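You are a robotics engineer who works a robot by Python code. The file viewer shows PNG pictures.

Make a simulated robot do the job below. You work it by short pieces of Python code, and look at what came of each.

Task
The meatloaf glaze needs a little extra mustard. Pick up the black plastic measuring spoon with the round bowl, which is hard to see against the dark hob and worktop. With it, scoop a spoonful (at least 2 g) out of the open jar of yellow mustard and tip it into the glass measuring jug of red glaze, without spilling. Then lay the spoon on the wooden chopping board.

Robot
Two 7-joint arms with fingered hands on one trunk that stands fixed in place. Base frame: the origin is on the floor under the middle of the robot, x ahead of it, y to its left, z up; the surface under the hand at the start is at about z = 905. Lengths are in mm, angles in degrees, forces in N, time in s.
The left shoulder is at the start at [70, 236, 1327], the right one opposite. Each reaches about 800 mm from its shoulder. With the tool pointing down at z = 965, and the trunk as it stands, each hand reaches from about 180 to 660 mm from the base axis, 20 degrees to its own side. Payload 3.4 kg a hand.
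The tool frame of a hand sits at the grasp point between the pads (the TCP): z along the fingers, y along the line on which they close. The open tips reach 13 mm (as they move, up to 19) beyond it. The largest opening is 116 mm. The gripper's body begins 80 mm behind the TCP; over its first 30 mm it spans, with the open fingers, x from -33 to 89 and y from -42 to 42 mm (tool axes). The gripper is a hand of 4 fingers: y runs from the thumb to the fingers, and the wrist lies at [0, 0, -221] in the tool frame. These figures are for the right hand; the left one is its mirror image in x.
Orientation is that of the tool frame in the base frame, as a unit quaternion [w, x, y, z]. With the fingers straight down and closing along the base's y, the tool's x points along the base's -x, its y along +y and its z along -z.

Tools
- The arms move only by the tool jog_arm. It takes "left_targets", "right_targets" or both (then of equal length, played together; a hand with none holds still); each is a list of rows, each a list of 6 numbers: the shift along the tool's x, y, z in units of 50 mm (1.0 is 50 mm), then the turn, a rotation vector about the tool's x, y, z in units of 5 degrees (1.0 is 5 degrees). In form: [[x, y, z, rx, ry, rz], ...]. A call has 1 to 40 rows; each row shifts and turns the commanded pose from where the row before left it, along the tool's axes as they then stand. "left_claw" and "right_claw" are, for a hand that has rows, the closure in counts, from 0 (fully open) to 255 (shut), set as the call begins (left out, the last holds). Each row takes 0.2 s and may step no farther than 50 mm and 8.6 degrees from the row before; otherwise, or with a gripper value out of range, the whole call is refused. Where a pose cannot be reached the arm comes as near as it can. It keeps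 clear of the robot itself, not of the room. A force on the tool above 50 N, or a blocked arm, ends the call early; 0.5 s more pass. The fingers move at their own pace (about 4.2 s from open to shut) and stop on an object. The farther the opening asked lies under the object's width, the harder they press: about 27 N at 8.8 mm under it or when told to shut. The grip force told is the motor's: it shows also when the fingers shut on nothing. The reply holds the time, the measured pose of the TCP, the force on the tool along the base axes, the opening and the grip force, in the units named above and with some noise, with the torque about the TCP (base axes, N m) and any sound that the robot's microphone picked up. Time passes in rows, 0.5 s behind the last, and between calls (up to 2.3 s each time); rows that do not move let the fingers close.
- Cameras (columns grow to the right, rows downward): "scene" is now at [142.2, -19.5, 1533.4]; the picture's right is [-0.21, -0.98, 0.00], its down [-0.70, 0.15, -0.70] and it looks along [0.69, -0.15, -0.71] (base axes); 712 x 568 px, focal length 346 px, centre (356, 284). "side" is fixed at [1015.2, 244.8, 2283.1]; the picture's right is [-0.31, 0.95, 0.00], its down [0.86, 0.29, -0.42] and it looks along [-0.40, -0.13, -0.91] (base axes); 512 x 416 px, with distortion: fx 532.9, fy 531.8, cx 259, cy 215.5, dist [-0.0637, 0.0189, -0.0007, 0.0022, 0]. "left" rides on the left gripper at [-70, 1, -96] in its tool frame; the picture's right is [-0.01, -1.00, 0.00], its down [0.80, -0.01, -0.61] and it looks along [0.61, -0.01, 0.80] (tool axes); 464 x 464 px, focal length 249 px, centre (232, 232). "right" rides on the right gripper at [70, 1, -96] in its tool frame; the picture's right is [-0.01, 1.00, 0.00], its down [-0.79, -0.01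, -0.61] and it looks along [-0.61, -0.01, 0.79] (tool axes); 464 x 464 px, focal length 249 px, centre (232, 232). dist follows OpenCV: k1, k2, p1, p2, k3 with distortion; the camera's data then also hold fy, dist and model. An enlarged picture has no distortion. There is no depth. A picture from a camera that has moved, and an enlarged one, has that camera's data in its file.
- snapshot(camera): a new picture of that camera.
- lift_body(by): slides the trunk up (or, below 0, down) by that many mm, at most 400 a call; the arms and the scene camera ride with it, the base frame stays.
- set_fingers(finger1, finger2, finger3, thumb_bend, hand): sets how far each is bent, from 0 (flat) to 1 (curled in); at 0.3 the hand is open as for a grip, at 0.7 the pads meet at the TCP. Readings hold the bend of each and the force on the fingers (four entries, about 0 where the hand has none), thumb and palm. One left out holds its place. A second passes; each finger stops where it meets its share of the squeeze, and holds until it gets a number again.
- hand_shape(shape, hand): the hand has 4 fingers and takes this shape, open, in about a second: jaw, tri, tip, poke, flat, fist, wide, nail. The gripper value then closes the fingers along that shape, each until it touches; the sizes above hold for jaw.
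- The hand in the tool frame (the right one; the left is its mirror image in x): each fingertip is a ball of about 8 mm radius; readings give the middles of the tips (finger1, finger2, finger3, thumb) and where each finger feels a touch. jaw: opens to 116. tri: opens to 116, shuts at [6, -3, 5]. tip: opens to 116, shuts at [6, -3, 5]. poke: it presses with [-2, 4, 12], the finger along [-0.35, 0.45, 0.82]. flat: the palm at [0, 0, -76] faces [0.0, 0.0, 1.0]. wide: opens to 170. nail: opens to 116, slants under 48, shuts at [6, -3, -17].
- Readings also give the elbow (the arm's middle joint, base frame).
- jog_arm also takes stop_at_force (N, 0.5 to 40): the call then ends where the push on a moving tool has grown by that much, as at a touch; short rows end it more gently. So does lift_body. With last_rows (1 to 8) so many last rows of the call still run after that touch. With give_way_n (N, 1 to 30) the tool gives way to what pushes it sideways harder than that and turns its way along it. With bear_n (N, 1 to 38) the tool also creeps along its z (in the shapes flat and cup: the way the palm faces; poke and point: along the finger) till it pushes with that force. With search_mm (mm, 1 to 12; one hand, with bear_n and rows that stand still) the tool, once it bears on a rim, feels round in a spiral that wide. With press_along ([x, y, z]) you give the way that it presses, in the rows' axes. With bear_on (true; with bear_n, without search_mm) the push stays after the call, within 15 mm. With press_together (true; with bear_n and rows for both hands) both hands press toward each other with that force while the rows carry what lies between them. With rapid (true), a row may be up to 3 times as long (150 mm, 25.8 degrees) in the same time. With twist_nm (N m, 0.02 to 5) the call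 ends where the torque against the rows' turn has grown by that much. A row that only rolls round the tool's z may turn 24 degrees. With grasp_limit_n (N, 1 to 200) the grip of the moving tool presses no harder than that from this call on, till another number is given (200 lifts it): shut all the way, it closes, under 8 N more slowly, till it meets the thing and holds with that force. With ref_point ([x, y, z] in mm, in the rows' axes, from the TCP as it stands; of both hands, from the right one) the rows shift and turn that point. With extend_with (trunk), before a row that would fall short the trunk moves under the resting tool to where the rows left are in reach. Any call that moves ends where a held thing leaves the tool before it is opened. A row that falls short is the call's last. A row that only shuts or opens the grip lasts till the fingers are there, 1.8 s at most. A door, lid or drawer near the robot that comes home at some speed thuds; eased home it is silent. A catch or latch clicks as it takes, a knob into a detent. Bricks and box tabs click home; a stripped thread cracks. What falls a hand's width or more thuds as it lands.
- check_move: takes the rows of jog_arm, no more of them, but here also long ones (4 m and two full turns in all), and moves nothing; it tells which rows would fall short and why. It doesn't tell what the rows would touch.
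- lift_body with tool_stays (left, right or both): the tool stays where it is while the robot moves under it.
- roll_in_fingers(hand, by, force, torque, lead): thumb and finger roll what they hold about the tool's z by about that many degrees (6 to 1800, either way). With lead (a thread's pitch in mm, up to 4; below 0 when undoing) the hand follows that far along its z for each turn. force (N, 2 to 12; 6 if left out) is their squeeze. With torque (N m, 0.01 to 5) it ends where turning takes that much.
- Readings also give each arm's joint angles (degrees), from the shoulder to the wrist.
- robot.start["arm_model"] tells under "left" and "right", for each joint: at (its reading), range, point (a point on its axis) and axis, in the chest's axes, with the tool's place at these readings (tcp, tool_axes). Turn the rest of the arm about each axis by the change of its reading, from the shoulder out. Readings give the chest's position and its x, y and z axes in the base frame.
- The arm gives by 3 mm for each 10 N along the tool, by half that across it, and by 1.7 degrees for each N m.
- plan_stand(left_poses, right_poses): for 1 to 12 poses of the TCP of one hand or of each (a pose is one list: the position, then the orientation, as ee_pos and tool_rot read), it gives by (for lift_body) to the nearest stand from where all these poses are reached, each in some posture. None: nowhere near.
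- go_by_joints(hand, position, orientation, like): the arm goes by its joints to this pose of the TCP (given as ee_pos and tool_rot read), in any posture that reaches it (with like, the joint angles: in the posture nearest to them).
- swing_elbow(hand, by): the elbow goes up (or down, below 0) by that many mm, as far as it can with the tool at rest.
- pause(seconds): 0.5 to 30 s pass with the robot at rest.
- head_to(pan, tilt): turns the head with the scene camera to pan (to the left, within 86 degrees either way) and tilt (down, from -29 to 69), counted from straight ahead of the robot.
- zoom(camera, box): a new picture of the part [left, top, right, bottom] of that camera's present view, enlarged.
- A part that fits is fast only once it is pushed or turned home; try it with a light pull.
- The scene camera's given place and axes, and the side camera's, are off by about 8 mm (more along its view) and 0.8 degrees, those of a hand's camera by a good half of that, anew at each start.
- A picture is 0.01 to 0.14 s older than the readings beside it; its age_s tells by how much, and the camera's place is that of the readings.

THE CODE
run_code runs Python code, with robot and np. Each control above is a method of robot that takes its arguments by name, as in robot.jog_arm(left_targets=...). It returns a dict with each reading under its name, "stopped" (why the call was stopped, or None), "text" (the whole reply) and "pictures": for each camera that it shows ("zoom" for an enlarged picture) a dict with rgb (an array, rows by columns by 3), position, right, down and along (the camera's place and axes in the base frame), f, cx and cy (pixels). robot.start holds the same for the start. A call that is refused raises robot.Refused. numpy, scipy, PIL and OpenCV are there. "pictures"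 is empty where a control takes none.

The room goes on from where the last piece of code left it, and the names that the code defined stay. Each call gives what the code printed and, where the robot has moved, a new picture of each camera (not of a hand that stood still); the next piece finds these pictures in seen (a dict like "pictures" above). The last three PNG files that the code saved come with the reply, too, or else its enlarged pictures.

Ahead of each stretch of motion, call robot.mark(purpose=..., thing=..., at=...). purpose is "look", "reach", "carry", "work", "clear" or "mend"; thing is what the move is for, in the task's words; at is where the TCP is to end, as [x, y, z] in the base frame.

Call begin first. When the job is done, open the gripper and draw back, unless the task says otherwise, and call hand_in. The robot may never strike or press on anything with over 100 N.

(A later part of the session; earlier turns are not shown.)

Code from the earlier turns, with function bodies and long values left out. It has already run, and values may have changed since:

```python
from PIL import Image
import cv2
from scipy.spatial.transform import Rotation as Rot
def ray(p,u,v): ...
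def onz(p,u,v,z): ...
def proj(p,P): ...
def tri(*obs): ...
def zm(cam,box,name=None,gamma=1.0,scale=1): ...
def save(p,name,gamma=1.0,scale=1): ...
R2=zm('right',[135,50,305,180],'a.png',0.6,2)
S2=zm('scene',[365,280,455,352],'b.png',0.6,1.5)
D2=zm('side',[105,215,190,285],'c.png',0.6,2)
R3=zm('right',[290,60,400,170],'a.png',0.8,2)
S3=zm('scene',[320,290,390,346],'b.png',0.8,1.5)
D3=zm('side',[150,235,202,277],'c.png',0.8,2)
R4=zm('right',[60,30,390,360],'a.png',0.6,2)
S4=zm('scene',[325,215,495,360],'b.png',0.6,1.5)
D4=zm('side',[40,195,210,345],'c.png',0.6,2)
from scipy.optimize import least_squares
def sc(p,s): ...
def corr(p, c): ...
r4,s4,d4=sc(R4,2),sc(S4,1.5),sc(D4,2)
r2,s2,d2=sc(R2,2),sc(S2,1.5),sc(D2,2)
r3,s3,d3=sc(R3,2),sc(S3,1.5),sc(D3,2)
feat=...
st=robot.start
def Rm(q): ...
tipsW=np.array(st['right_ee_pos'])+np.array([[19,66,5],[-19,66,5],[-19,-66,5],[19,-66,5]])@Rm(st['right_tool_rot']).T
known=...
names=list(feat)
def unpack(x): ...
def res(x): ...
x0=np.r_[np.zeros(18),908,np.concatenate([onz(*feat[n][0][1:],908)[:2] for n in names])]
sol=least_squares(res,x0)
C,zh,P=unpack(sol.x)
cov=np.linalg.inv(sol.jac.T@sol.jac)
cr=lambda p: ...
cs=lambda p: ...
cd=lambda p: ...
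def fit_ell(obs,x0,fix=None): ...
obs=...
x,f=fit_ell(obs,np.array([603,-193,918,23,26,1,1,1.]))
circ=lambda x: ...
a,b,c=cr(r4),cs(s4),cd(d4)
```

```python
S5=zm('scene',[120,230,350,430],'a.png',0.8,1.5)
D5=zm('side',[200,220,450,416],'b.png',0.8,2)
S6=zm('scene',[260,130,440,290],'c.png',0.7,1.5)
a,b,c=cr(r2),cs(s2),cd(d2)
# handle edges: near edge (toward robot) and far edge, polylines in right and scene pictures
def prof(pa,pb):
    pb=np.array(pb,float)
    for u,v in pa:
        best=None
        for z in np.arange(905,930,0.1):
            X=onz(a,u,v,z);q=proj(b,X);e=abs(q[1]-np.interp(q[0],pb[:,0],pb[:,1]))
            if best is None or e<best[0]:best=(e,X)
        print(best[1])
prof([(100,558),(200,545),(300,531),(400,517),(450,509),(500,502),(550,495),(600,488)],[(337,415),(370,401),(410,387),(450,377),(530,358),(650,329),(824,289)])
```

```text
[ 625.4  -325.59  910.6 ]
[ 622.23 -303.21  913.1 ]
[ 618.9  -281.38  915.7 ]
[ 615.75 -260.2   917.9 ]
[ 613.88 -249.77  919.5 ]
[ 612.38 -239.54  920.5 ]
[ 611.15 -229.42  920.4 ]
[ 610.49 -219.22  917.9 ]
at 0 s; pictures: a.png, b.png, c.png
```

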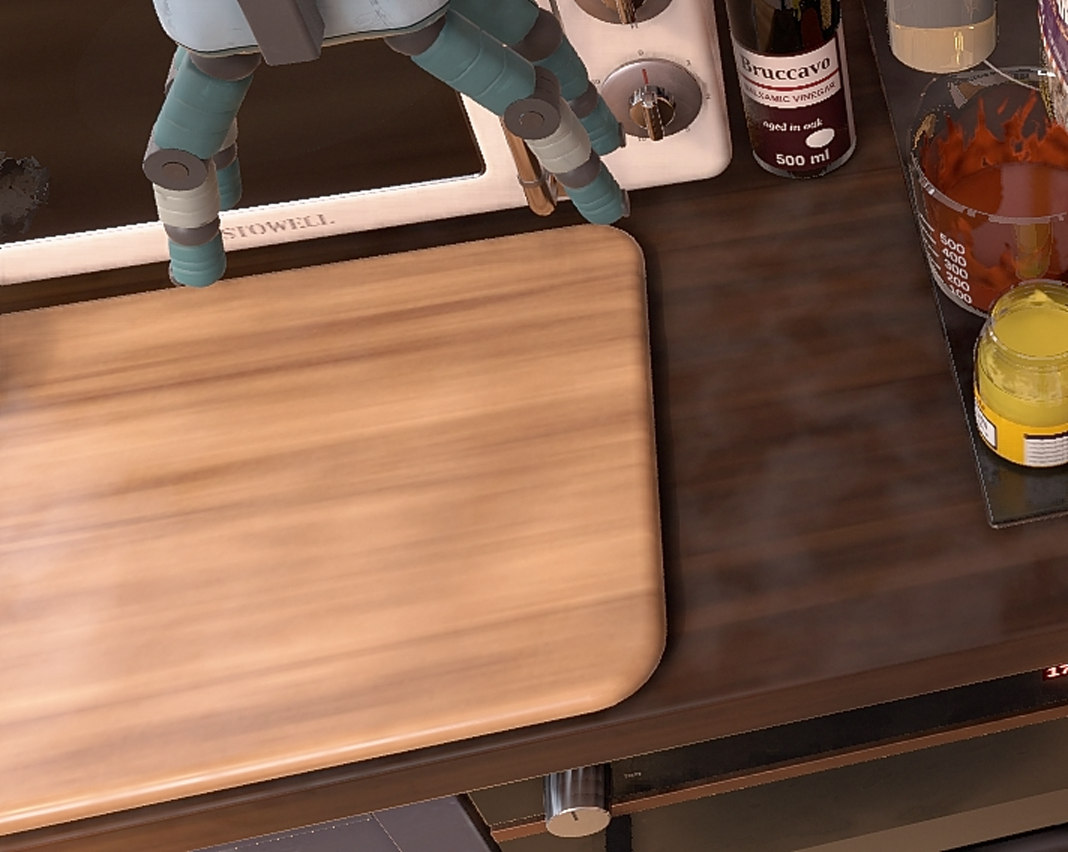

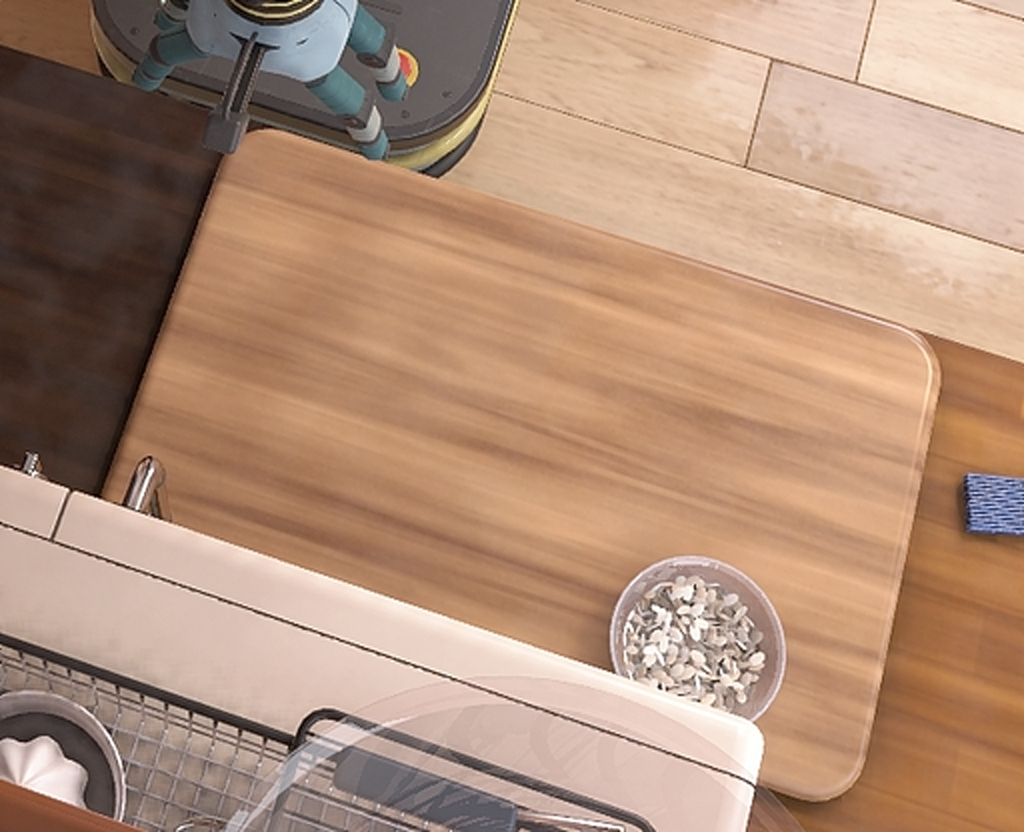

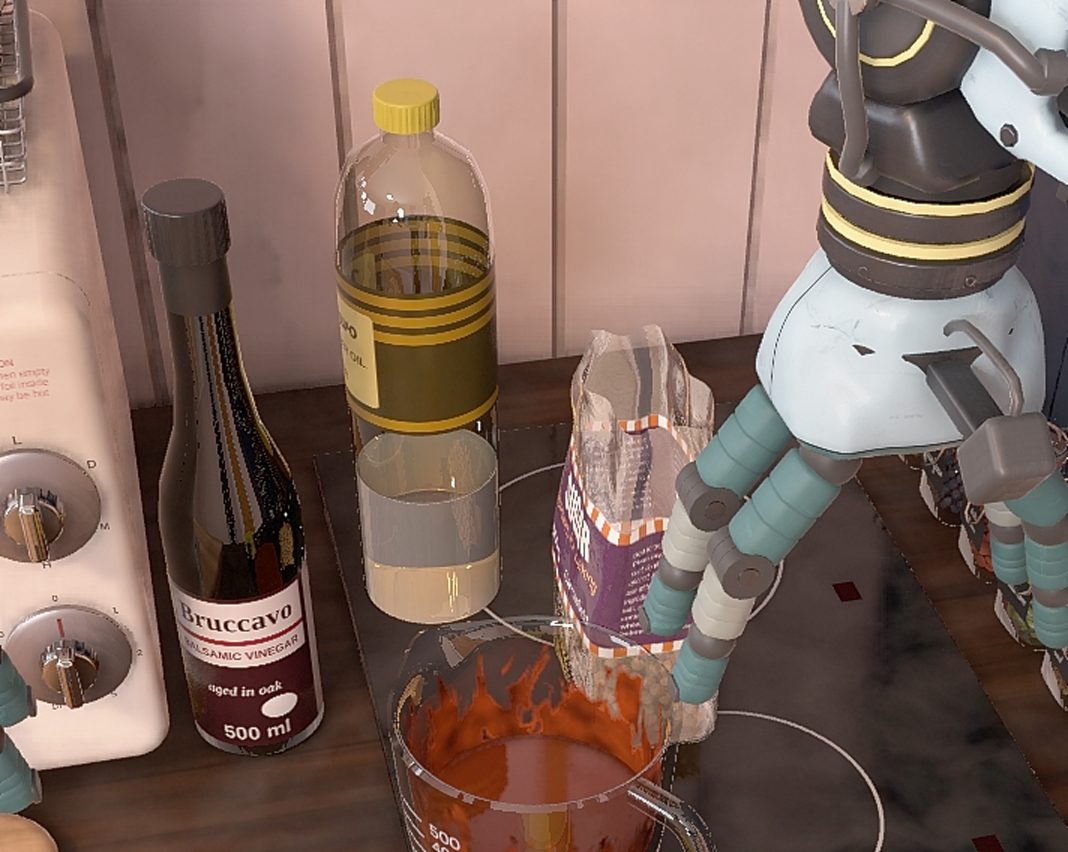

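```python
s5,d5,s6=cs(sc(S5,1.5)),cd(sc(D5,2)),cs(sc(S6,1.5))
L0=st['pictures']['left']
for z in (915,925,935):
    print(z,'right edge',onz(s5,662,600,z),onz(s5,644,280,z),onz(d5,215,175,z),onz(d5,115,465,z),onz(L0,263,120,z))
    print('   front edge',onz(s5,580,705,z),onz(s5,100,808,z),onz(d5,440,177,z),onz(L0,200,156,z),' back',onz(s5,540,229,z))
print('bowl on board',tri((d5,698,640),(cs(st['pictures']['scene']),79.5,317)))
print('vinegar',onz(s6,258,752,905),'oil',onz(s6,432,620,908),'sugar',onz(s6,700,742,908),'micro',onz(s5,720,175,915))
print('sugar top',tri((s6,655,327),(cd(d4),259,712)))
print('jug handle',tri((cs(s2),205,178),(cr(r2),740,690)))
AM=st['arm_model']
def fk(q,side='right',chest=None,axes=None):
    m=AM[side];dq=np.radians(np.array(q)-m['at'])
    R=np.eye(3);t=np.zeros(3);pts=[]
    for i in range(7):
        p=np.array(m['point'][i]);ax=np.array(m['axis'][i]);ax=ax/np.linalg.norm(ax)
        pts.append(R@p+t)
        Ri=Rot.from_rotvec(ax*dq[i]).as_matrix()
        t=t+R@(p-Ri@p);R=R@Ri
    P=R@np.array(m['tcp'])+t;T=R@np.array(m['tool_axes']).T
    ch=np.array(st['chest position'] if chest is None else chest);A=np.array(st['chest axes'] if axes is None else axes).T
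    return ch+A@P,A@T,ch+np.array(pts)@A.T
print(fk(st['right_joint angles']))
def ik(P,T,q0,side='right',chest=None,w=0.02):
    rg=np.array(AM[side]['range']);q0=np.clip(q0,rg[:,0]+1.1,rg[:,1]-1.1)
    def r(q):
        p,t,_=fk(q,side,chest);return np.r_[p-P,np.degrees(Rot.from_matrix(t@T.T).as_rotvec())*4,(q-q0)*w]
    s=least_squares(r,q0,bounds=(rg[:,0]+1,rg[:,1]-1));return s.x,np.linalg.norm(s.fun[:6])
def Q(T):
    q=Rot.from_matrix(T).as_quat();return [float(q[3]),*map(float,q[:3])]
def ori(phi,th=0,rho=0):
    # bowl direction azimuth phi, bowl down by th, roll rho about the bowl direction; tool -x points to the bowl
    M=Rot.from_euler('ZYX',[phi,th,rho],degrees=True).as_matrix()
    return M@np.diag([-1,1,-1.])
for name,P,T in [('grasp',[612.5,-280,921],ori(96)),('board1',[550,100,940],ori(30)),('board2',[540,125,940],ori(90,0,-20)),('jug',[690,-228,1030],ori(80))]:
    print(name,robot.plan_stand(right_poses=[list(P)+Q(T)])['text'], ik(np.array(P),T,np.array([83,29,-72,57,-102,98,26.]),chest=[5.4,-1.1,1200]))
```

```text
915 right edge [532.65  71.96 915.  ] [741.98  72.36 915.  ] [532.72  71.86 915.  ] [738.89  74.85 915.  ] [547.93  72.64 915.  ]
   front edge [487.62 109.7  915.  ] [485.72 306.18 915.  ] [485.62 216.35 915.  ] [499.28 157.78 915.  ]  back [796.9  129.91 915.  ]
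925 right edge [526.2   70.45 925.  ] [732.1   70.84 925.  ] [536.25  73.13 925.  ] [740.92  76.1  925.  ] [550.27  73.83 925.  ]
   front edge [481.9  107.57 925.  ] [480.04 300.83 925.  ] [489.49 216.57 925.  ] [503.02 156.5  925.  ]  back [786.13 127.45 925.  ]
935 right edge [519.75  68.94 935.  ] [722.23  69.32 935.  ] [539.78  74.4  935.  ] [742.94  77.35 935.  ] [552.6   75.02 935.  ]
   front edge [476.19 105.44 935.  ] [474.35 295.49 935.  ] [493.37 216.78 935.  ] [506.76 155.23 935.  ]  back [775.35 124.99 935.  ]
bowl on board (array([733.01, 447.28, 948.36]), [0.6, 0.6])
vinegar [819.06 -24.84 905.  ] oil [ 897.47 -126.06  908.  ] sugar [ 774.15 -238.12  908.  ] micro [819.96  24.19 915.  ]
sugar top (array([ 868.02, -233.29, 1084.15]), [0.4, 0.4])
jug handle (array([ 633.29, -195.75,  967.34]), [1.0, 1.0])
(array([ 604.44, -236.53, 1121.17]), array([[-1., -0.,  0.],
       [-0.,  1.,  0.],
       [-0.,  0., -1.]]), array([[  70.5 , -169.8 , 1326.31],
       [  70.5 , -236.7 , 1326.29],
       [ 141.6 , -276.76, 1317.76],
       [ 321.8 , -346.27, 1304.52],
       [ 421.02, -327.99, 1312.47],
       [ 603.71, -236.63, 1342.58],
       [ 603.84, -236.66, 1287.58]]))
grasp by: -200.0 (array([  77.06,   30.22,  -74.52,   50.3 , -104.22,   89.61,   12.61]), np.float64(0.003933609319625056))
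board1 by: None (array([ 85.19, -22.  , -89.48,  24.49, -94.09,  85.52, 106.58]), np.float64(8.065102536083272))
board2 by: -100.0 (array([  77.82,  -13.29,  -82.97,   55.65, -123.91,   83.88,   68.82]), np.float64(0.008373657005466944))
jug by: None (array([  92.73,    4.83,  -69.81,   11.41, -110.  ,   91.43,   15.89]), np.float64(30.12851746109728))
at 0 s; pictures: scene, side
```

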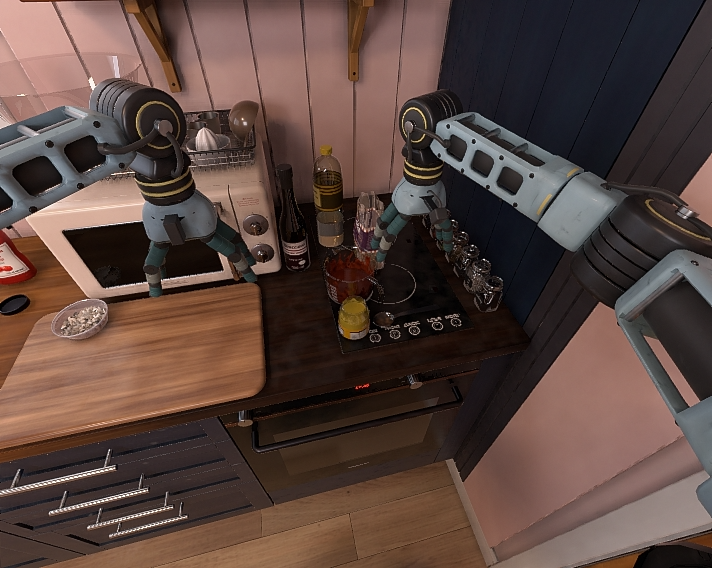

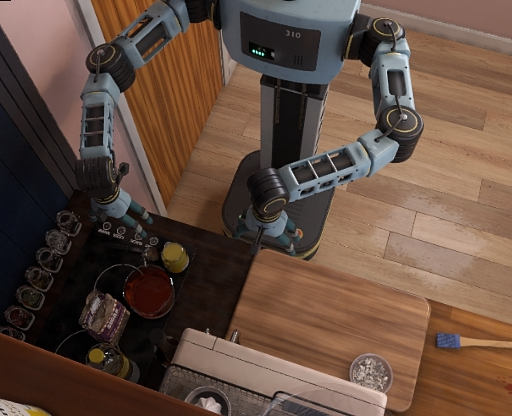

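```python
S0=cs(st['pictures']['scene'])
print('counter right end',onz(S0,530,343,905),'floor at wall',onz(S0,455,462,0),onz(S0,497,562,0))
JAR=np.array([601.2,-125.3]);JUG=np.array([718.,-143.])
Bt=np.array([-84,0,4.])
def bp(B,phi,th=0,rho=0):
    T=ori(phi,th,rho);return np.array(B,float)-T@Bt,T
for ch in (1200,1160):
    q=np.array([83,29,-72,57,-102,98,26.]);print('chest',ch)
    for nm,(P,T) in [('grasp',bp([603,-194,918],96)),('up',bp([603,-180,1020],100,10)),('over',bp([601,-125,1020],115,55)),('in',bp([601,-125,955],115,55)),('in105',bp([601,-125,955],105,55)),('in125',bp([601,-125,955],125,55)),('out',bp([601,-125,1005],110,0)),('mid',bp([660,-135,1020],60,0)),('jug',bp([705,-147,1020],30,0)),('jug40',bp([705,-147,1020],40,0)),('tip1',bp([712,-145,1015],60,10,-40)),('tip',bp([714,-143,1005],85,35,-100)),('board',bp([555,230,935],70,0,-12)),('boardb',bp([580,195,935],55,0,-10)),('boardc',bp([535,225,935],85,0,-10))]:
        q,e=ik(P,T,q,chest=[8,-1.1,ch]);print(nm,P,q.round(0),round(e,1),fk(q,chest=[8,-1.1,ch])[2][3].round(0))
def pose(r,side='right'): return np.array(r[side+'_ee_pos'],float),Rm(r[side+'_tool_rot'])
def rows_of(P0,T0,poses):
    rows=[]
    for P,T in poses:
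        rows.append([*map(float,T0.T@(P-P0)/50),*map(float,np.degrees(Rot.from_matrix(T0.T@T).as_rotvec())/5)]);P0,T0=P,T
    return rows
def ease(n):
    t=np.arange(1,n+1)/n;return t*t*(3-2*t)
def line(P0,T0,P1,T1,n):
    w=Rot.from_matrix(T0.T@T1).as_rotvec()
    return [(P0+(np.array(P1)-P0)*s,T0@Rot.from_rotvec(w*s).as_matrix()) for s in ease(n)]
P0,T0=pose(st);PL,TL=pose(st,'left')
rr=rows_of(P0,T0,line(P0,T0,[612.3,-277.5,1115],ori(96,-1),18))
rl=rows_of(PL,TL,line(PL,TL,[450,380,1200],Rot.from_euler('z',25,degrees=True).as_matrix()@TL,18))
print(robot.check_move(right_targets=rr,left_targets=rl)['text'])
```

```text
counter right end [ 479.   -488.47  905.  ] floor at wall [ 516.8  -531.09    0.  ] [ 184.32 -536.08    0.  ]
chest 1200
grasp [ 611.78 -277.54  922.  ] [  77.   31.  -74.   52. -104.   90.   14.] 0.0 [ 317. -354. 1151.]
up [ 617.24 -260.78 1038.53] [  90.   26.  -77.   54. -108.  103.   15.] 0.0 [ 331. -333. 1206.]
over [ 619.98 -165.7  1091.1 ] [  97.    5.  -98.   61. -131.  112.   21.] 0.0 [ 347. -234. 1229.]
in [ 619.98 -165.7  1026.1 ] [  90.    5. -101.   60. -133.  108.   26.] 0.0 [ 348. -231. 1197.]
in105 [ 612.62 -168.37 1026.1 ] [  89.   -2. -100.   47. -131.  112.   27.] 0.0 [ 346. -201. 1191.]
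in125 [ 626.76 -161.78 1026.1 ] [  92.   10. -101.   71. -135.  104.   23.] 0.0 [ 347. -257. 1203.]
out [ 629.73 -203.93 1009.  ] [  87.   18.  -74.   43. -103.   98.    3.] 0.0 [ 342. -296. 1194.]
mid [ 618.   -207.75 1024.  ] [  86.   22.  -71.   50. -105.  101.   56.] 0.0 [ 337. -313. 1192.]
jug [ 632.25 -189.   1024.  ] [  88.   15.  -70.   39. -107.  100.   83.] 0.0 [ 345. -279. 1199.]
jug40 [ 640.65 -200.99 1024.  ] [  89.   12.  -71.   32. -107.   99.   68.] 0.0 [ 346. -269. 1205.]
tip1 [ 668.68 -214.89 1032.6 ] [  88.   24.  -87.   72. -133.   91.   73.] 0.0 [ 334. -323. 1193.]
tip [ 704.04 -211.6  1052.61] [ 113.   14. -146.   89. -163.   69.  102.] 82.8 [ 330. -287. 1285.]
board [525.49 151.35 938.91] [  84.  -22.  -90.   42. -108.   84.   85.] 12.7 [ 314. -108. 1173.]
boardb [531.25 126.59 938.94] [  84.  -22.  -90.   37. -105.   86.   95.] 8.5 [ 315. -108. 1175.]
boardc [526.99 141.38 938.94] [  84.  -22.  -90.   39. -104.   83.   67.] 1.7 [ 315. -108. 1175.]
chest 1160
grasp [ 611.78 -277.54  922.  ] [  80.   32.  -74.   54. -103.   94.   14.] 0.0 [ 318. -357. 1127.]
up [ 617.24 -260.78 1038.53] [  94.   25.  -76.   51. -107.  107.   13.] 0.0 [ 332. -325. 1185.]
over [ 619.98 -165.7  1091.1 ] [ 101.    5.  -97.   60. -129.  114.   17.] 0.0 [ 344. -231. 1209.]
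in [ 619.98 -165.7  1026.1 ] [  95.    5.  -99.   61. -131.  111.   23.] 0.0 [ 348. -234. 1178.]
in105 [ 612.62 -168.37 1026.1 ] [  94.   -1. -100.   49. -128.  114.   25.] 0.0 [ 346. -203. 1174.]
in125 [ 626.76 -161.78 1026.1 ] [  97.   11. -101.   71. -131.  106.   21.] 0.0 [ 346. -259. 1186.]
out [ 629.73 -203.93 1009.  ] [  92.   17.  -75.   40. -101.  101.    2.] 0.0 [ 342. -290. 1176.]
mid [ 618.   -207.75 1024.  ] [  91.   21.  -72.   47. -102.  104.   55.] 0.0 [ 338. -307. 1176.]
jug [ 632.25 -189.   1024.  ] [  93.   13.  -72.   35. -104.  103.   81.] 0.0 [ 345. -270. 1183.]
jug40 [ 640.65 -200.99 1024.  ] [  94.   10.  -73.   26. -104.  102.   66.] 0.0 [ 346. -255. 1190.]
tip1 [ 668.68 -214.89 1032.6 ] [  93.   24.  -88.   71. -129.   93.   71.] 0.0 [ 334. -321. 1176.]
tip [ 704.04 -211.6  1052.61] [ 119.   17. -146.   93. -163.   67.  100.] 74.9 [ 317. -300. 1270.]
board [525.49 151.35 938.91] [  89.  -22.  -90.   42. -103.   86.   84.] 11.8 [ 316. -108. 1157.]
boardb [531.25 126.59 938.94] [  90.  -22.  -90.   38. -101.   89.   95.] 7.6 [ 316. -108. 1158.]
boardc [526.99 141.38 938.94] [  90.  -22.  -90.   39. -100.   86.   66.] 0.8 [ 316. -108. 1158.]
every row is in reach
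left fingertips at the last pose, as now bent (base frame): [[438.0, 448.0, 1195.0], [403.0, 432.0, 1195.0], [459.0, 313.0, 1195.0], [493.0, 329.0, 1195.0]]
right fingertips at the last pose, as now bent (base frame): [[547.0, -303.0, 1110.0], [543.0, -265.0, 1111.0], [674.0, -252.0, 1111.0], [678.0, -289.0, 1110.0]]
at 0 s; pictures: scene, side
```

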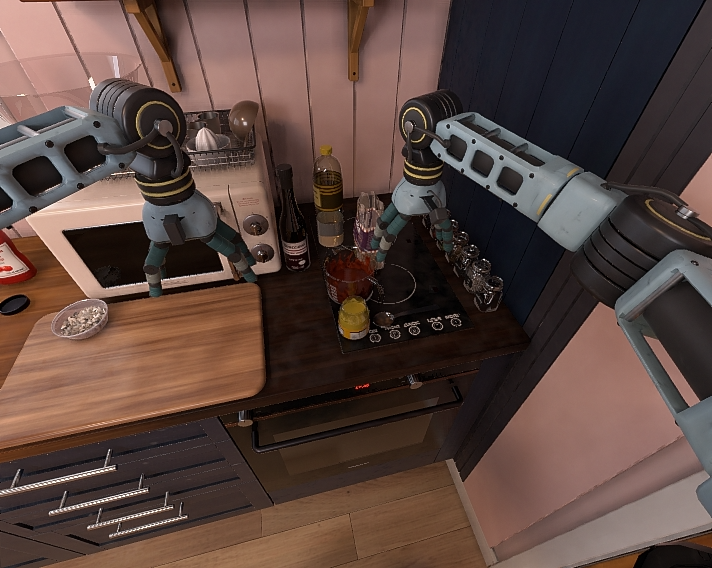

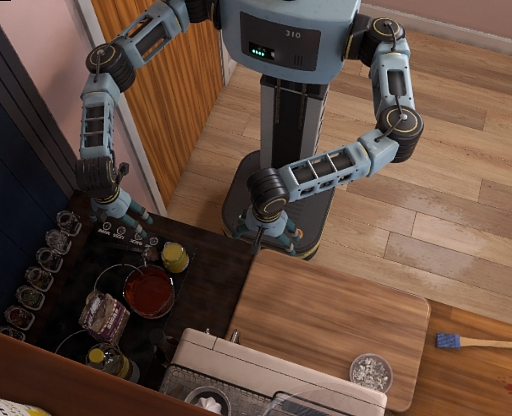

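```python
# sphere model of the closed hand (tool frame)
HS=[]
for sx in(-19,19):
    for sy in(-1,1):
        HS+=[(sx,sy*14,6,9),(sx,sy*28,-15,10),(sx,sy*40,-42,13),(sx,sy*34,-65,13),(sx,sy*27,-88,18),(sx*.8,sy*22,-110,22)]
HS+=[(0,0,-140,38),(0,0,-170,40),(0,0,-221,50),(73,0,-103,20),(50,0,-105,12)]
HS=np.array(HS,float)
CYL={'jar':(601.2,-125.3,34,970),'jarneck':(601.2,-125.3,28,987),'jug':(718,-143,64,998),'jugh':(640,-192,14,980),'jugh2':(658,-181,12,990),'sugar':(810,-215,45,1090),'vinegar':(850,-25,33,1170),'oil':(935,-130,40,1190)}
for i,x in enumerate(range(600,1000,60)): CYL['spice%d'%i]=(x,-460,32,1000)
def clear(P,T,J=None,skip=()):
    W=P+HS[:,:3]@T.T;r=HS[:,3]
    if J is not None:
        W=np.vstack([W]+[J[3]+(J[5]-J[3])*s for s in np.linspace(0,1,6)]);r=np.r_[r,[55,45,42,42,42,45]]
    out={'top':np.min(W[:,2]-r-908),'wall':np.min(W[:,1]-r+500)}
    for k,(x,y,R,z) in CYL.items():
        if k in skip: continue
        dr=np.hypot(W[:,0]-x,W[:,1]-y)-R;dz=W[:,2]-z
        out[k]=np.min(np.where((dr<0)&(dz<0),np.maximum(dr,dz),np.hypot(np.maximum(dr,0),np.maximum(dz,0)))-r)
    k=min(out,key=out.get);return k,round(float(out[k]),1)
ch=[8,-1.1,1200]
for phi0,phi1,th,rho in [(10,-20,30,110),(10,-10,25,110),(20,-30,20,110),(20,0,20,115),(20,10,30,125),(30,120,20,-105),(30,135,10,-105),(30,110,0,-100)]:
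    q=np.array([88,15,-70,39,-107,100,83.]);print((phi0,phi1,th,rho))
    for s in np.linspace(0,1,11):
        P,T=bp(np.array([705,-147,1020])+np.array([8,4,-8])*s,phi0+(phi1-phi0)*s,th*s,rho*s)
        q,e=ik(P,T,q,chest=ch)
        if round(s*10)%2==0: print('  ',round(np.degrees(np.arccos(-T[2,2]))),q.round(0),round(e,1),clear(P,T,fk(q,chest=ch)[2]))
for B,phi,rho in [([545,225,935],80,-16),([560,215,935],70,-18),([540,228,935],85,-15),([530,228,935],92,-13)]:
    P,T=bp(B,phi,0,rho);print(P,ik(P,T,np.array([84,-15,-90,42,-108,84,85.]),chest=ch),P+T@[57,0,12])
```

```text
(10, -20, 30, 110)
   0 [  86.   14.  -69.   44. -107.  101.  108.] 0.0 ('jug', 16.3)
   23 [ 89.   8. -59.  18. -97. 101.  99.] 0.0 ('jug', 15.7)
   45 [ 85.  11. -48.  11. -87. 100. 100.] 3.5 ('jug', 15.8)
   67 [ 81.  11. -37.   3. -76.  97. 100.] 5.1 ('jug', 16.8)
   88 [ 73.  12. -26.   3. -62.  92. 100.] 25.1 ('jugh2', 12.2)
   107 [ 64.   8. -15.   3. -46.  86.  92.] 46.5 ('jarneck', -1.6)
(10, -10, 25, 110)
   0 [  86.   14.  -69.   44. -107.  101.  108.] 0.0 ('jug', 16.3)
   23 [ 88.   9. -59.  20. -97. 101.  97.] 0.0 ('jug', 14.8)
   45 [ 85.  11. -47.  11. -88. 101.  96.] 7.3 ('jug', 13.9)
   67 [ 78.  14. -35.  11. -77.  99.  99.] 5.7 ('jug', 14.3)
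   88 [ 60.  18. -21.  29. -64.  91. 107.] 0.0 ('jugh2', 3.6)
   108 [ 41.  15.  -9.  47. -53.  77. 109.] 0.0 ('jugh', -4.1)
(20, -30, 20, 110)
   0 [  87.   15.  -69.   43. -107.  101.   96.] 0.0 ('jug', 16.4)
   22 [ 90.   6. -60.  12. -97. 101.  89.] 0.8 ('jug', 13.9)
   45 [ 88.   8. -49.   3. -87.  99.  92.] 0.0 ('jug', 11.9)
   67 [ 80.  11. -38.   3. -74.  95.  95.] 17.9 ('jug', 11.3)
   88 [ 71.  11. -27.   3. -58.  88.  90.] 42.1 ('jarneck', 5.1)
   109 [ 60.   5. -15.   3. -40.  82.  74.] 56.1 ('top', -24.6)
(20, 0, 20, 115)
   0 [  87.   15.  -69.   43. -107.  101.   96.] 0.0 ('jug', 16.4)
   23 [ 90.   6. -59.  11. -98. 102.  82.] 8.9 ('jug', 13.6)
   47 [ 84.  12. -44.  11. -91. 104.  86.] 25.2 ('jug', 11.7)
   69 [ 76.  15. -28.  11. -83. 104.  91.] 29.9 ('jugh2', 9.8)
   92 [ 67.  15. -13.  11. -73. 102.  95.] 23.5 ('jugh2', -3.6)
   113 [ 59.  11.   0.  11. -63.  98.  95.] 10.6 ('jugh', -15.1)
(20, 10, 30, 125)
   0 [  87.   15.  -69.   43. -107.  101.   96.] 0.0 ('jug', 16.4)
   26 [ 90.   7. -58.  11. -98. 104.  81.] 18.3 ('jug', 15.1)
   51 [ 84.  13. -41.  11. -91. 108.  87.] 44.2 ('jug', 15.1)
   76 [ 75.  16. -24.  11. -82. 108.  96.] 53.7 ('jug', 13.5)
   99 [ 66.  15.  -8.  11. -72. 105. 105.] 43.9 ('jugh2', -0.3)
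   120 [ 58.  10.   6.  11. -62.  99. 109.] 19.0 ('top', -15.8)
(30, 120, 20, -105)
   0 [  88.   15.  -70.   39. -107.  100.   83.] 0.0 ('jug', 16.0)
   21 [  89.   19.  -80.   56. -118.   96.   75.] 0.0 ('jug', 13.6)
   43 [  88.   30.  -88.   79. -134.   85.   71.] 0.0 ('jug', 10.8)
   64 [  85.   42.  -95.   93. -159.   63.   72.] 0.0 ('jug', 9.6)
   84 [  28.   20.  -16.   87. -163.   25.   -7.] 0.1 ('jug', 3.7)
   104 [  43.    4.   16.   46.  -79.   52. -124.] 0.0 ('sugar', -10.5)
(30, 135, 10, -105)
   0 [  88.   15.  -70.   39. -107.  100.   83.] 0.0 ('jug', 16.0)
   21 [  88.   22.  -79.   59. -118.   94.   73.] 0.0 ('jug', 11.6)
   42 [  85.   35.  -85.   82. -134.   77.   67.] 0.0 ('jug', 6.5)
   63 [  79.   47.  -88.   91. -156.   47.   65.] 0.0 ('jug', 2.6)
   84 [  54.   44.  -61.   74. -163.    2.   40.] 0.0 ('jug', -2.2)
   105 [  66.   17.  -75.   11. -163.  -60.   47.] 23.3 ('sugar', -34.1)
(30, 110, 0, -100)
   0 [  88.   15.  -70.   39. -107.  100.   83.] 0.0 ('jug', 16.0)
   20 [  87.   22.  -78.   61. -118.   95.   79.] 0.0 ('jug', 10.2)
   40 [  85.   33.  -85.   81. -134.   83.   78.] 0.0 ('jug', 3.7)
   60 [  81.   43.  -90.   94. -157.   64.   81.] 0.0 ('jug', -2.2)
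   80 [ 115.   26. -146.   89. -163.   42.  125.] 54.6 ('jug', -6.7)
   100 [ 113.   19. -146.   78. -163.   37.  128.] 147.9 ('jug', -8.4)
[529.33 142.47 938.85] (array([  84.12,  -21.68,  -92.03,   43.09, -109.43,   82.17,   76.59]), np.float64(0.002572230813150295)) [522.69  85.76 927.31]
[530.11 136.49 938.8 ] (array([  82.64,  -22.  ,  -90.06,   43.61, -114.7 ,   85.35,   86.95]), np.float64(2.5025337371276786)) [514.1   81.66 927.39]
[531.65 144.41 938.86] (array([  83.99,  -21.48,  -91.39,   42.22, -108.5 ,   81.18,   70.45]), np.float64(0.004320894783499267)) [529.77  87.36 927.27]
[532.03 144.02 938.9 ] (array([  83.78,  -20.64,  -90.24,   41.81, -106.79,   80.69,   61.84]), np.float64(0.006444809970799416)) [536.72  87.15 927.21]
at 0 s; pictures: none, as the robot has not moved
```

```python
def evalpath(path,q,show=True,ch=[8,-1.1,1200],step=1):
    rg=np.array(AM['right']['range'])
    for i,(P,T) in enumerate(path):
        q=q.copy();q[3]=max(q[3],25)
        q,e=ik(P,T,q,chest=ch);J=fk(q,chest=ch)[2]
        if show and (i%step==0 or i==len(path)-1): print('  ',i,P.round(0),'tilt',round(np.degrees(np.arccos(np.clip(-T[2,2],-1,1)))),q.round(0),round(e,1),clear(P,T,J),round(np.linalg.norm(P+T@[0,0,-221]-J[1])))
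    return q
for phi0,phi1,th,rho in [(-20,-20,35,115),(-10,-25,35,115),(-30,-30,40,115)]:
    print(phi0,phi1,th,rho)
    evalpath([bp(np.array([697,-147,1022])+np.array([12,4,-8])*s**2,phi0+(phi1-phi0)*min(1,2*s),th*s**2,rho*s) for s in np.linspace(0,1,11)],np.array([88,15,-70,45,-107,100,130.]))
```

```text
-20 -20 35 115
   0 [ 618. -118. 1026.] tilt 0 [  87.    8.  -70.   42. -107.  101.  141.] 0.0 ('jug', 20.3) 560
   1 [ 618. -119. 1026.] tilt 12 [  82.   18.  -64.   55. -103.   96.  144.] 0.0 ('jug', 21.0) 538
   2 [ 618. -120. 1027.] tilt 23 [ 77.  25. -58.  63. -98.  89. 143.] 0.0 ('jug', 19.5) 522
   3 [ 619. -120. 1029.] tilt 35 [ 70.  30. -52.  67. -92.  83. 141.] 0.0 ('jug', 18.5) 512
   4 [ 620. -121. 1032.] tilt 46 [ 64.  33. -46.  69. -86.  77. 137.] 0.0 ('jug', 18.1) 508
   5 [ 621. -121. 1035.] tilt 58 [ 57.  34. -40.  69. -79.  72. 132.] 0.0 ('jug', 18.3) 508
   6 [ 623. -121. 1039.] tilt 70 [ 51.  33. -33.  68. -71.  69. 127.] 0.0 ('jarneck', 18.5) 510
   7 [ 626. -121. 1043.] tilt 81 [ 44.  30. -27.  67. -64.  66. 123.] 0.0 ('jarneck', 14.6) 512
   8 [ 630. -122. 1049.] tilt 92 [ 38.  27. -21.  67. -58.  62. 121.] 0.0 ('jarneck', 6.5) 513
   9 [ 636. -122. 1055.] tilt 102 [ 33.  22. -16.  68. -53.  57. 119.] 0.0 ('jarneck', 2.8) 510
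   10 [ 642. -123. 1061.] tilt 110 [ 27.  17. -12.  71. -48.  50. 119.] 0.0 ('jarneck', 3.4) 502
-10 -25 35 115
   0 [ 614. -132. 1026.] tilt 0 [  87.   12.  -70.   46. -106.  102.  132.] 0.0 ('jug', 21.6) 553
   1 [ 615. -129. 1026.] tilt 12 [  82.   19.  -64.   55. -101.   96.  136.] 0.0 ('jug', 21.4) 539
   2 [ 616. -125. 1027.] tilt 23 [ 77.  25. -58.  61. -97.  90. 138.] 0.0 ('jug', 19.8) 526
   3 [ 618. -122. 1029.] tilt 35 [ 71.  30. -53.  67. -92.  83. 139.] 0.0 ('jug', 18.6) 514
   4 [ 621. -118. 1032.] tilt 46 [ 64.  34. -47.  71. -87.  75. 139.] 0.0 ('jug', 17.9) 503
   5 [ 624. -114. 1035.] tilt 58 [ 55.  36. -41.  75. -81.  67. 139.] 0.0 ('jug', 17.9) 493
   6 [ 626. -114. 1039.] tilt 70 [ 48.  35. -34.  75. -74.  62. 133.] 0.0 ('jarneck', 17.7) 494
   7 [ 629. -115. 1043.] tilt 81 [ 41.  32. -28.  74. -67.  58. 128.] 0.0 ('jarneck', 9.9) 495
   8 [ 633. -115. 1049.] tilt 92 [ 35.  28. -21.  74. -60.  54. 124.] 0.0 ('jarneck', 3.6) 496
   9 [ 638. -116. 1055.] tilt 102 [ 29.  22. -16.  75. -55.  50. 120.] 0.0 ('jarneck', 2.7) 494
   10 [ 644. -117. 1061.] tilt 110 [ 24.  15. -11.  76. -51.  44. 118.] 0.0 ('jarneck', 2.2) 490
-30 -30 40 115
   0 [ 624. -105. 1026.] tilt 0 [  89.    3.  -70.   34. -108.  100.  149.] 0.0 ('jug', 18.9) 569
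   1 [ 624. -106. 1026.] tilt 12 [  83.   16.  -64.   54. -105.   94.  155.] 0.0 ('jug', 20.2) 540
   2 [ 624. -106. 1028.] tilt 23 [  76.   24.  -59.   66. -102.   87.  156.] 0.0 ('jug', 18.8) 516
   3 [ 625. -107. 1030.] tilt 35 [ 70.  30. -53.  73. -97.  79. 155.] 0.0 ('jug', 18.0) 499
   4 [ 625. -107. 1033.] tilt 46 [ 62.  34. -47.  77. -92.  70. 151.] 0.0 ('jug', 17.8) 488
   5 [ 627. -108. 1037.] tilt 58 [ 54.  36. -41.  79. -85.  63. 146.] 0.0 ('jug', 18.5) 483
   6 [ 629. -108. 1041.] tilt 70 [ 46.  35. -34.  79. -78.  57. 141.] 0.0 ('jarneck', 16.8) 481
   7 [ 633. -109. 1047.] tilt 81 [ 39.  32. -27.  79. -71.  51. 136.] 0.0 ('jarneck', 10.2) 481
   8 [ 637. -110. 1053.] tilt 92 [ 32.  27. -21.  80. -65.  47. 131.] 0.0 ('jarneck', 7.5) 480
   9 [ 643. -111. 1060.] tilt 101 [ 26.  21. -15.  81. -60.  41. 128.] 0.0 ('jarneck', 8.4) 478
   10 [ 651. -113. 1067.] tilt 109 [ 21.  13. -10.  82. -57.  34. 125.] 0.0 ('top', -1.4) 473
at 0 s; pictures: none, as the robot has not moved
```

```python
def show(r,side='right'):
    print('stopped:',r['stopped'],'t',r['time_s'])
    for k in('ee_pos','tool_rot','force','torque','grip_width','grasp_force','finger forces','fingertips','joint angles','elbow'): print(' ',k,r.get(side+'_'+k))
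    print('  chest',r.get('chest position'))
    for l in r['text'].split('\n'):
        if not l.startswith(('left_','right_','time_s','chest','trunk','head')): print('  >',l)
rr=rows_of(P0,T0,line(P0,T0,[612.3,-277.5,1090],ori(96,-1),18))
robot.mark(purpose='reach',thing='black plastic measuring spoon',at=[612.3,-277.5,925])
r=robot.jog_arm(right_targets=rr,left_targets=rl,right_claw=195);show(r)
r=robot.lift_body(by=-125);show(r);print(r['left_ee_pos'])
```

```text
stopped: None t 4.8
  ee_pos [609.4, -277.3, 1089.5]
  tool_rot [-0.006, 0.742, -0.671, -0.006]
  force [-0.3, -0.4, 0.2]
  torque [0.04, 0.02, -0.01]
  grip_width 26.6
  grasp_force 0.0
  finger forces [0.1, 0.1, 0.1, 0.0, 0.1, 0.1]
  fingertips [[18.9, 21.9, 5.0], [-19.2, 22.7, 4.7], [-18.8, -21.7, 5.4], [19.0, -21.7, 4.8]]
  joint angles [82.1, 33.0, -76.5, 54.7, -99.8, 93.2, 15.0]
  elbow [313.0, -361.6, 1300.3]
  chest [4.0, 0.4, 1327.0]
  > left joints allow a turn about the tool's z of: [130.0, -210.0]
  > right joints allow a turn about the tool's z of: [160.0, -180.0]
stopped: None t 7.1
  ee_pos [609.5, -278.5, 966.4]
  tool_rot [-0.004, 0.741, -0.672, -0.007]
  force [-0.8, -0.5, 0.2]
  torque [0.04, 0.03, 0.01]
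  grip_width 26.6
  grasp_force 0.1
  finger forces [0.0, 0.1, 0.0, 0.0, 0.1, 0.0]
  fingertips [[18.9, 21.9, 5.0], [-19.2, 22.7, 4.7], [-18.8, -21.7, 5.4], [19.0, -21.7, 4.8]]
  joint angles [81.8, 33.0, -76.5, 54.4, -99.9, 92.9, 14.7]
  elbow [312.6, -364.2, 1175.7]
  chest [2.9, 0.5, 1206.1]
[447.7, 381.4, 1075.3]
at 7 s; pictures: scene, right, left, side
```

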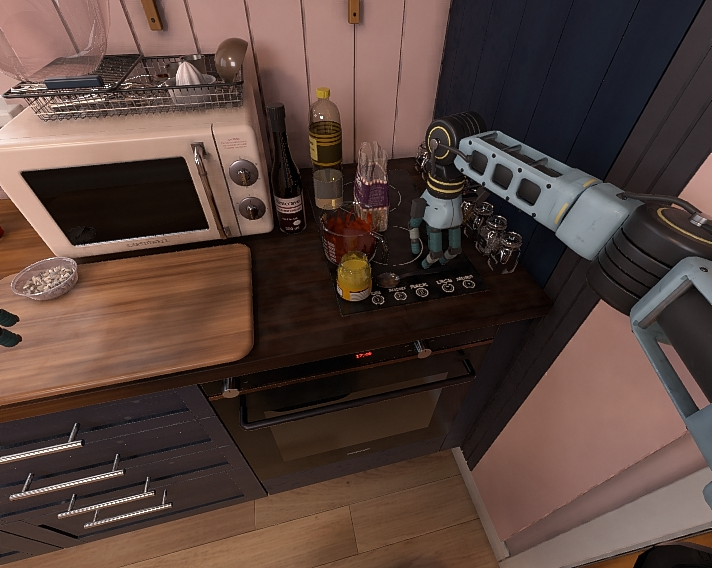

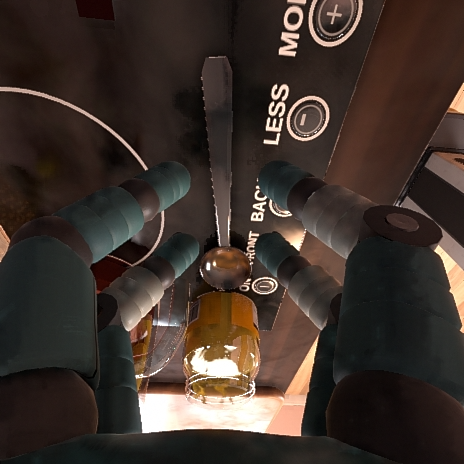

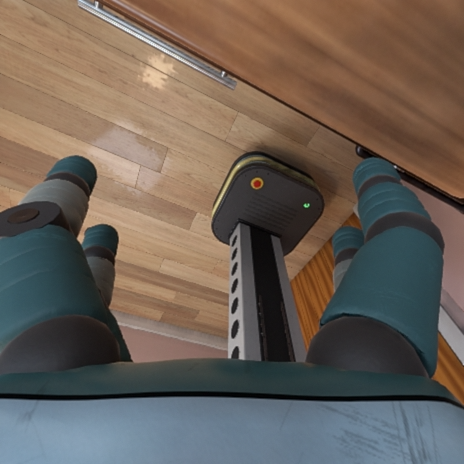

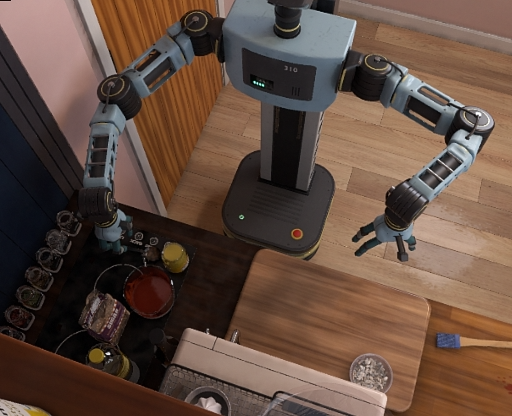

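```python
def overlay(p,pts,name,gamma=0.7,curves=()):
    im=(255*(p['rgb']/255.)**gamma).astype(np.uint8).copy()
    for X in pts:
        u,v=proj(p,X);cv2.drawMarker(im,(int(round(u)),int(round(v))),(0,255,0),cv2.MARKER_CROSS,10,1)
    for Cv in curves:
        for u,v in proj(p,Cv): cv2.circle(im,(int(round(u)),int(round(v))),1,(0,255,255),-1)
    Image.fromarray(im).save(name)
def circle(c,z,R,n=48):
    t=np.linspace(0,2*np.pi,n,endpoint=False);return np.stack([c[0]+R*np.cos(t),c[1]+R*np.sin(t),z+0*t],1)
_,_,PF=unpack(sol.x)
FP=[np.r_[p,zh] for p in PF]
SP=[[610.58,-329.47,910],[613.6,-334.65,910],[623.28,-333.92,910],[625.51,-326.84,910.6],[602.63,-219.33,918.33],[610.06,-218.51,918.4],[603.1,-194.1,918.6]]
P1,T1=pose(r);tips=P1+np.array(r['right_fingertips'])@T1.T
r7=sc(zm('right',[60,0,380,320]),2);s7=sc(zm('scene',[320,190,500,330]),1.5);r8=sc(zm('right',[140,235,320,415]),2)
cv=[circle(JAR,986.7,24),circle(JAR,962.8,31.4)]
overlay(cr(r7),FP+SP+list(tips),'a.png');overlay(cs(s7),FP+SP+list(tips),'b.png',curves=cv);overlay(cr(r8),FP+SP+list(tips),'c.png',1.0,curves=cv)
print(r7['position'],r8['position'],seen['right']['position'],P1+T1@[70,1,-96],s7['position'])
```

```text
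[ 617.  -349.5 1060.6] [ 617.  -349.5 1060.6] [ 617.  -349.5 1060.6] [ 615.8  -349.73 1061.29] [ 140.6  -18.1 1411.5]
at 7 s; pictures: a.png, b.png, c.png
```

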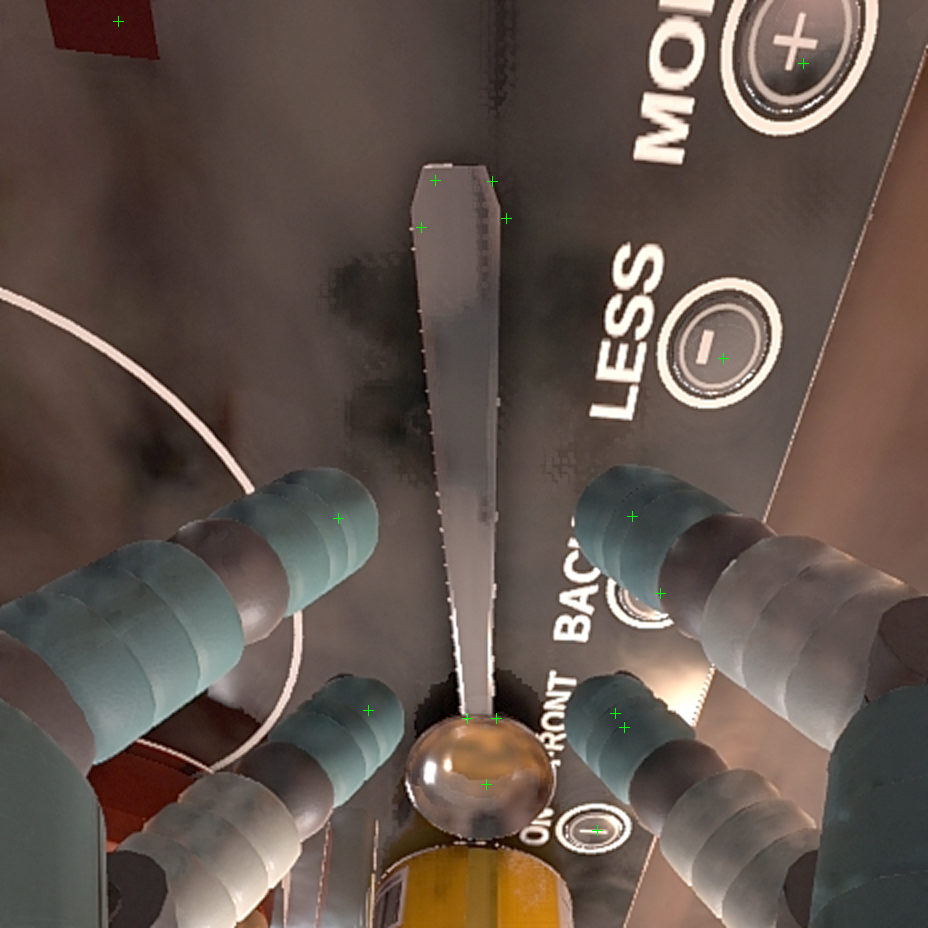

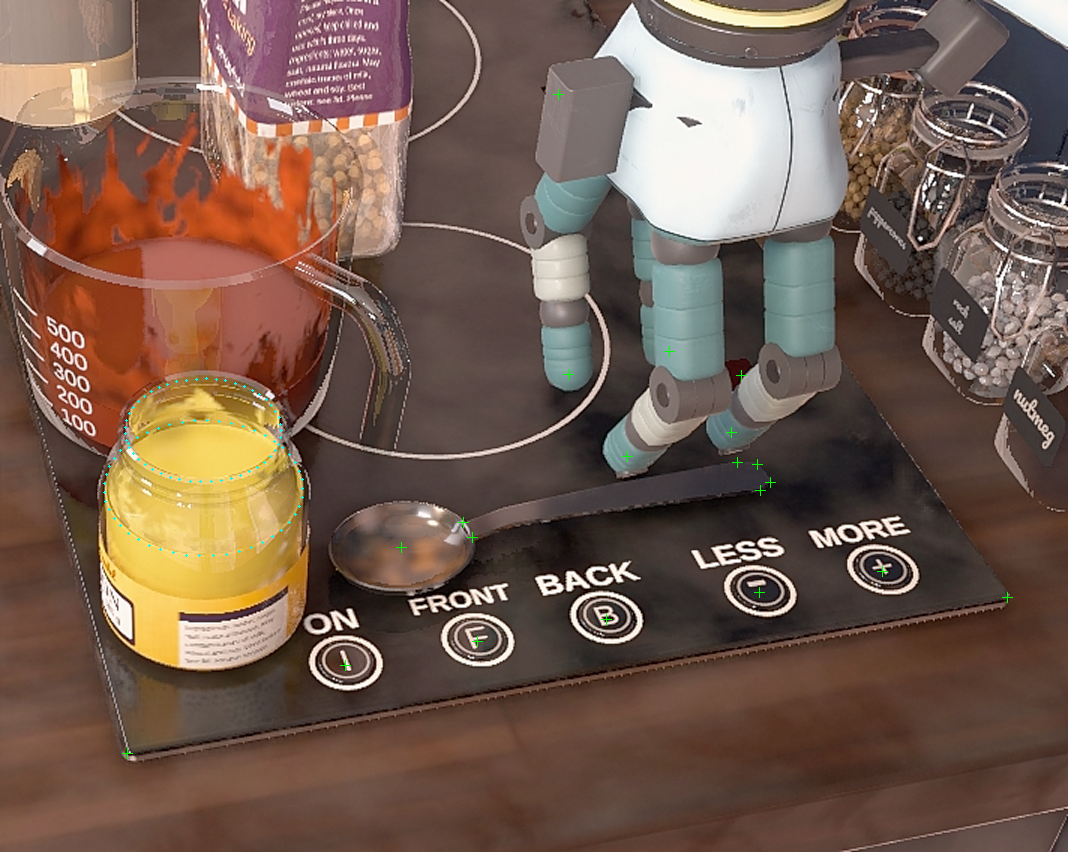

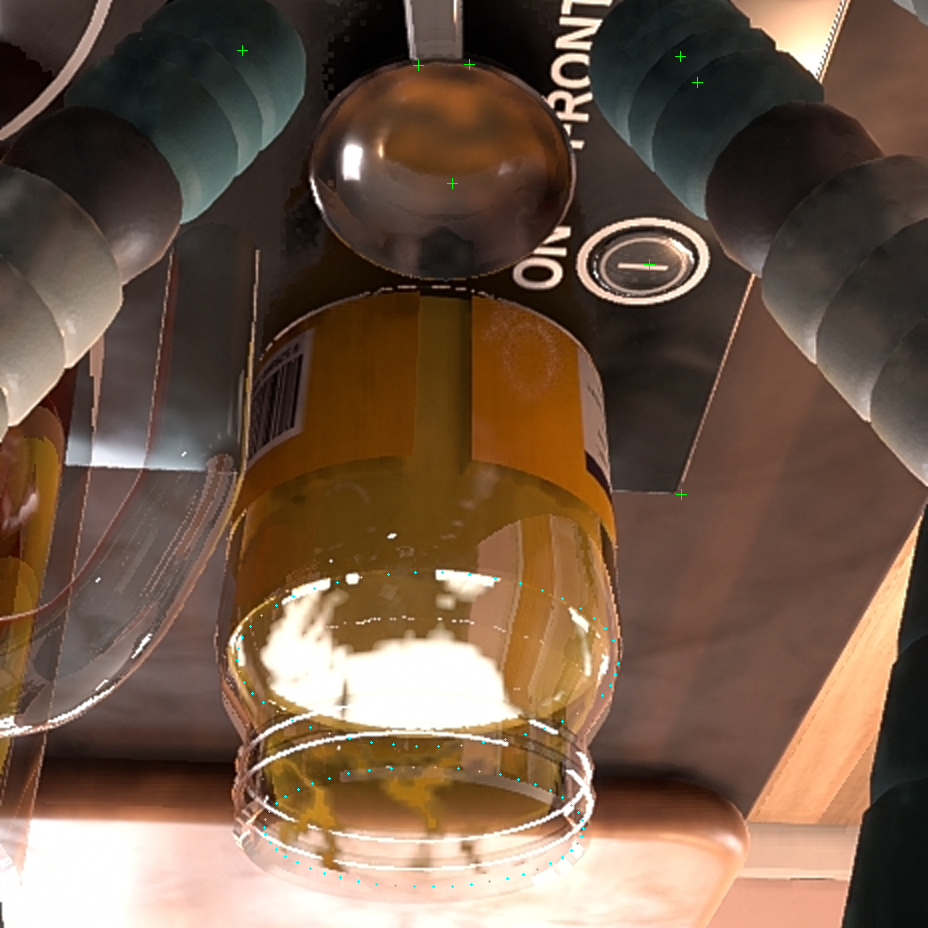

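```python
feat['MORE']+=[('r1',r7,797,43),('s1',s7,883,570)]
feat['LESS']+=[('r1',r7,719,345),('s1',s7,760,590.5)]
feat['B']+=[('s1',s7,606,617)];feat['F']+=[('s1',s7,477,639)]
feat['ON']+=[('r1',r8,643,262),('s1',s7,346,662)]
feat['cL']+=[('r1',r8,678,491),('s1',s7,129,753)]
feat['cR']+=[('s1',s7,1008,599)]
feat3={'e1':[('r',r2,45,498),('s',s2,885,325),('d',d2,14,328),('r1',r7,486,166)],
'e2':[('r',r2,59,545),('s',s2,862,293),('d',d2,1,367),('r1',r7,424,166)],
'n1':[('r',r2,602,446),('s',s2,352,444),('d',d2,476,420),('r1',r8,462,60)],
'n2':[('r',r2,604,487),('s',s2,337,415),('d',d2,468,449),('r1',r8,411,61)]}
known2=known+[(tips[0],'s1',s7,731,430),(tips[1],'s1',s7,627,453),(tips[2],'s1',s7,567,369)]
tip_obs=[(tips[0],628,516),(tips[1],613,719),(tips[2],360,720),(tips[3],327,518)]
n3=list(feat3)
def unpack2(x):
    C={'r':x[0:6],'s':x[6:12],'d':x[12:18]};dv=x[18:42].reshape(4,6)
    V={'r':C['r']+dv[0],'r1':C['r']+dv[1],'s':C['s']+dv[2],'s1':C['s']+dv[3],'d':C['d']}
    return C,V,dv,x[42],x[43:43+2*len(names)].reshape(-1,2),x[43+2*len(names):].reshape(-1,3)
def res2(x):
    C,V,dv,z,P,P3=unpack2(x);r=[]
    def e(c,p,X,u,v,s):
        q=corr(p,c);dist=(X-q['position'])@q['along'];return list((proj(q,X)-[u,v])*dist/q['f']/s)
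    for i,n in enumerate(names):
        for c,p,u,v in feat[n]: r+=e(V[c],p,np.r_[P[i],z],u,v,.4)
    for i,n in enumerate(n3):
        for c,p,u,v in feat3[n]: r+=e(V[c],p,P3[i],u,v,.4)
    for X,c,p,u,v in known2: r+=e(V[c],p,X,u,v,1.5)
    for X,u,v in tip_obs: r+=e(C['r'],r7,X,u,v,.6)
    r+=list(C['r']/[3,3,4,.35,.35,.35])+list(C['s']/[5,5,8,.6,.6,.6])+list(C['d']/[5,5,8,.6,.6,.6])+list((dv/[.4,.4,.4,.1,.1,.1]).ravel())
    return np.array(r)
x0=np.r_[sol.x[:18],np.zeros(24),908,PF.ravel(),np.array([SP[1],SP[2],SP[4],SP[5]]).ravel()]
sol2=least_squares(res2,x0);C,V,dv,zh,PF2,P3=unpack2(sol2.x)
print(C,dv,zh,PF2-PF,P3,np.abs(sol2.fun).max(),sep='\n')
```

```text
{'r': array([ 3.93,  1.89,  6.41, -0.03, -0.02, -0.02]), 's': array([1.01, 7.23, 4.91, 0.1 , 0.71, 0.44]), 'd': array([ 1.84, -1.05,  4.64,  0.27,  0.07, -0.25])}
[[-0.24  0.21 -0.12 -0.01 -0.03 -0.06]
 [ 0.04  0.15  0.13 -0.04 -0.01  0.04]
 [-0.    0.02 -0.    0.03  0.01  0.04]
 [ 0.01  0.02  0.01 -0.03  0.01 -0.03]]
905.9544501900509
[[ 0.88 -0.79]
 [ 0.87 -0.8 ]
 [ 0.88 -0.68]
 [ 0.94 -0.69]
 [ 1.02 -0.68]
 [ 0.74 -0.8 ]
 [ 0.55 -0.93]
 [ 0.88 -0.88]
 [ 0.5  -0.7 ]]
[[ 614.16 -335.39  908.72]
 [ 624.02 -334.59  907.75]
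 [ 603.26 -219.95  916.84]
 [ 610.67 -219.15  916.91]]
1.6638911154317164
at 7 s; pictures: none, as the robot has not moved
```

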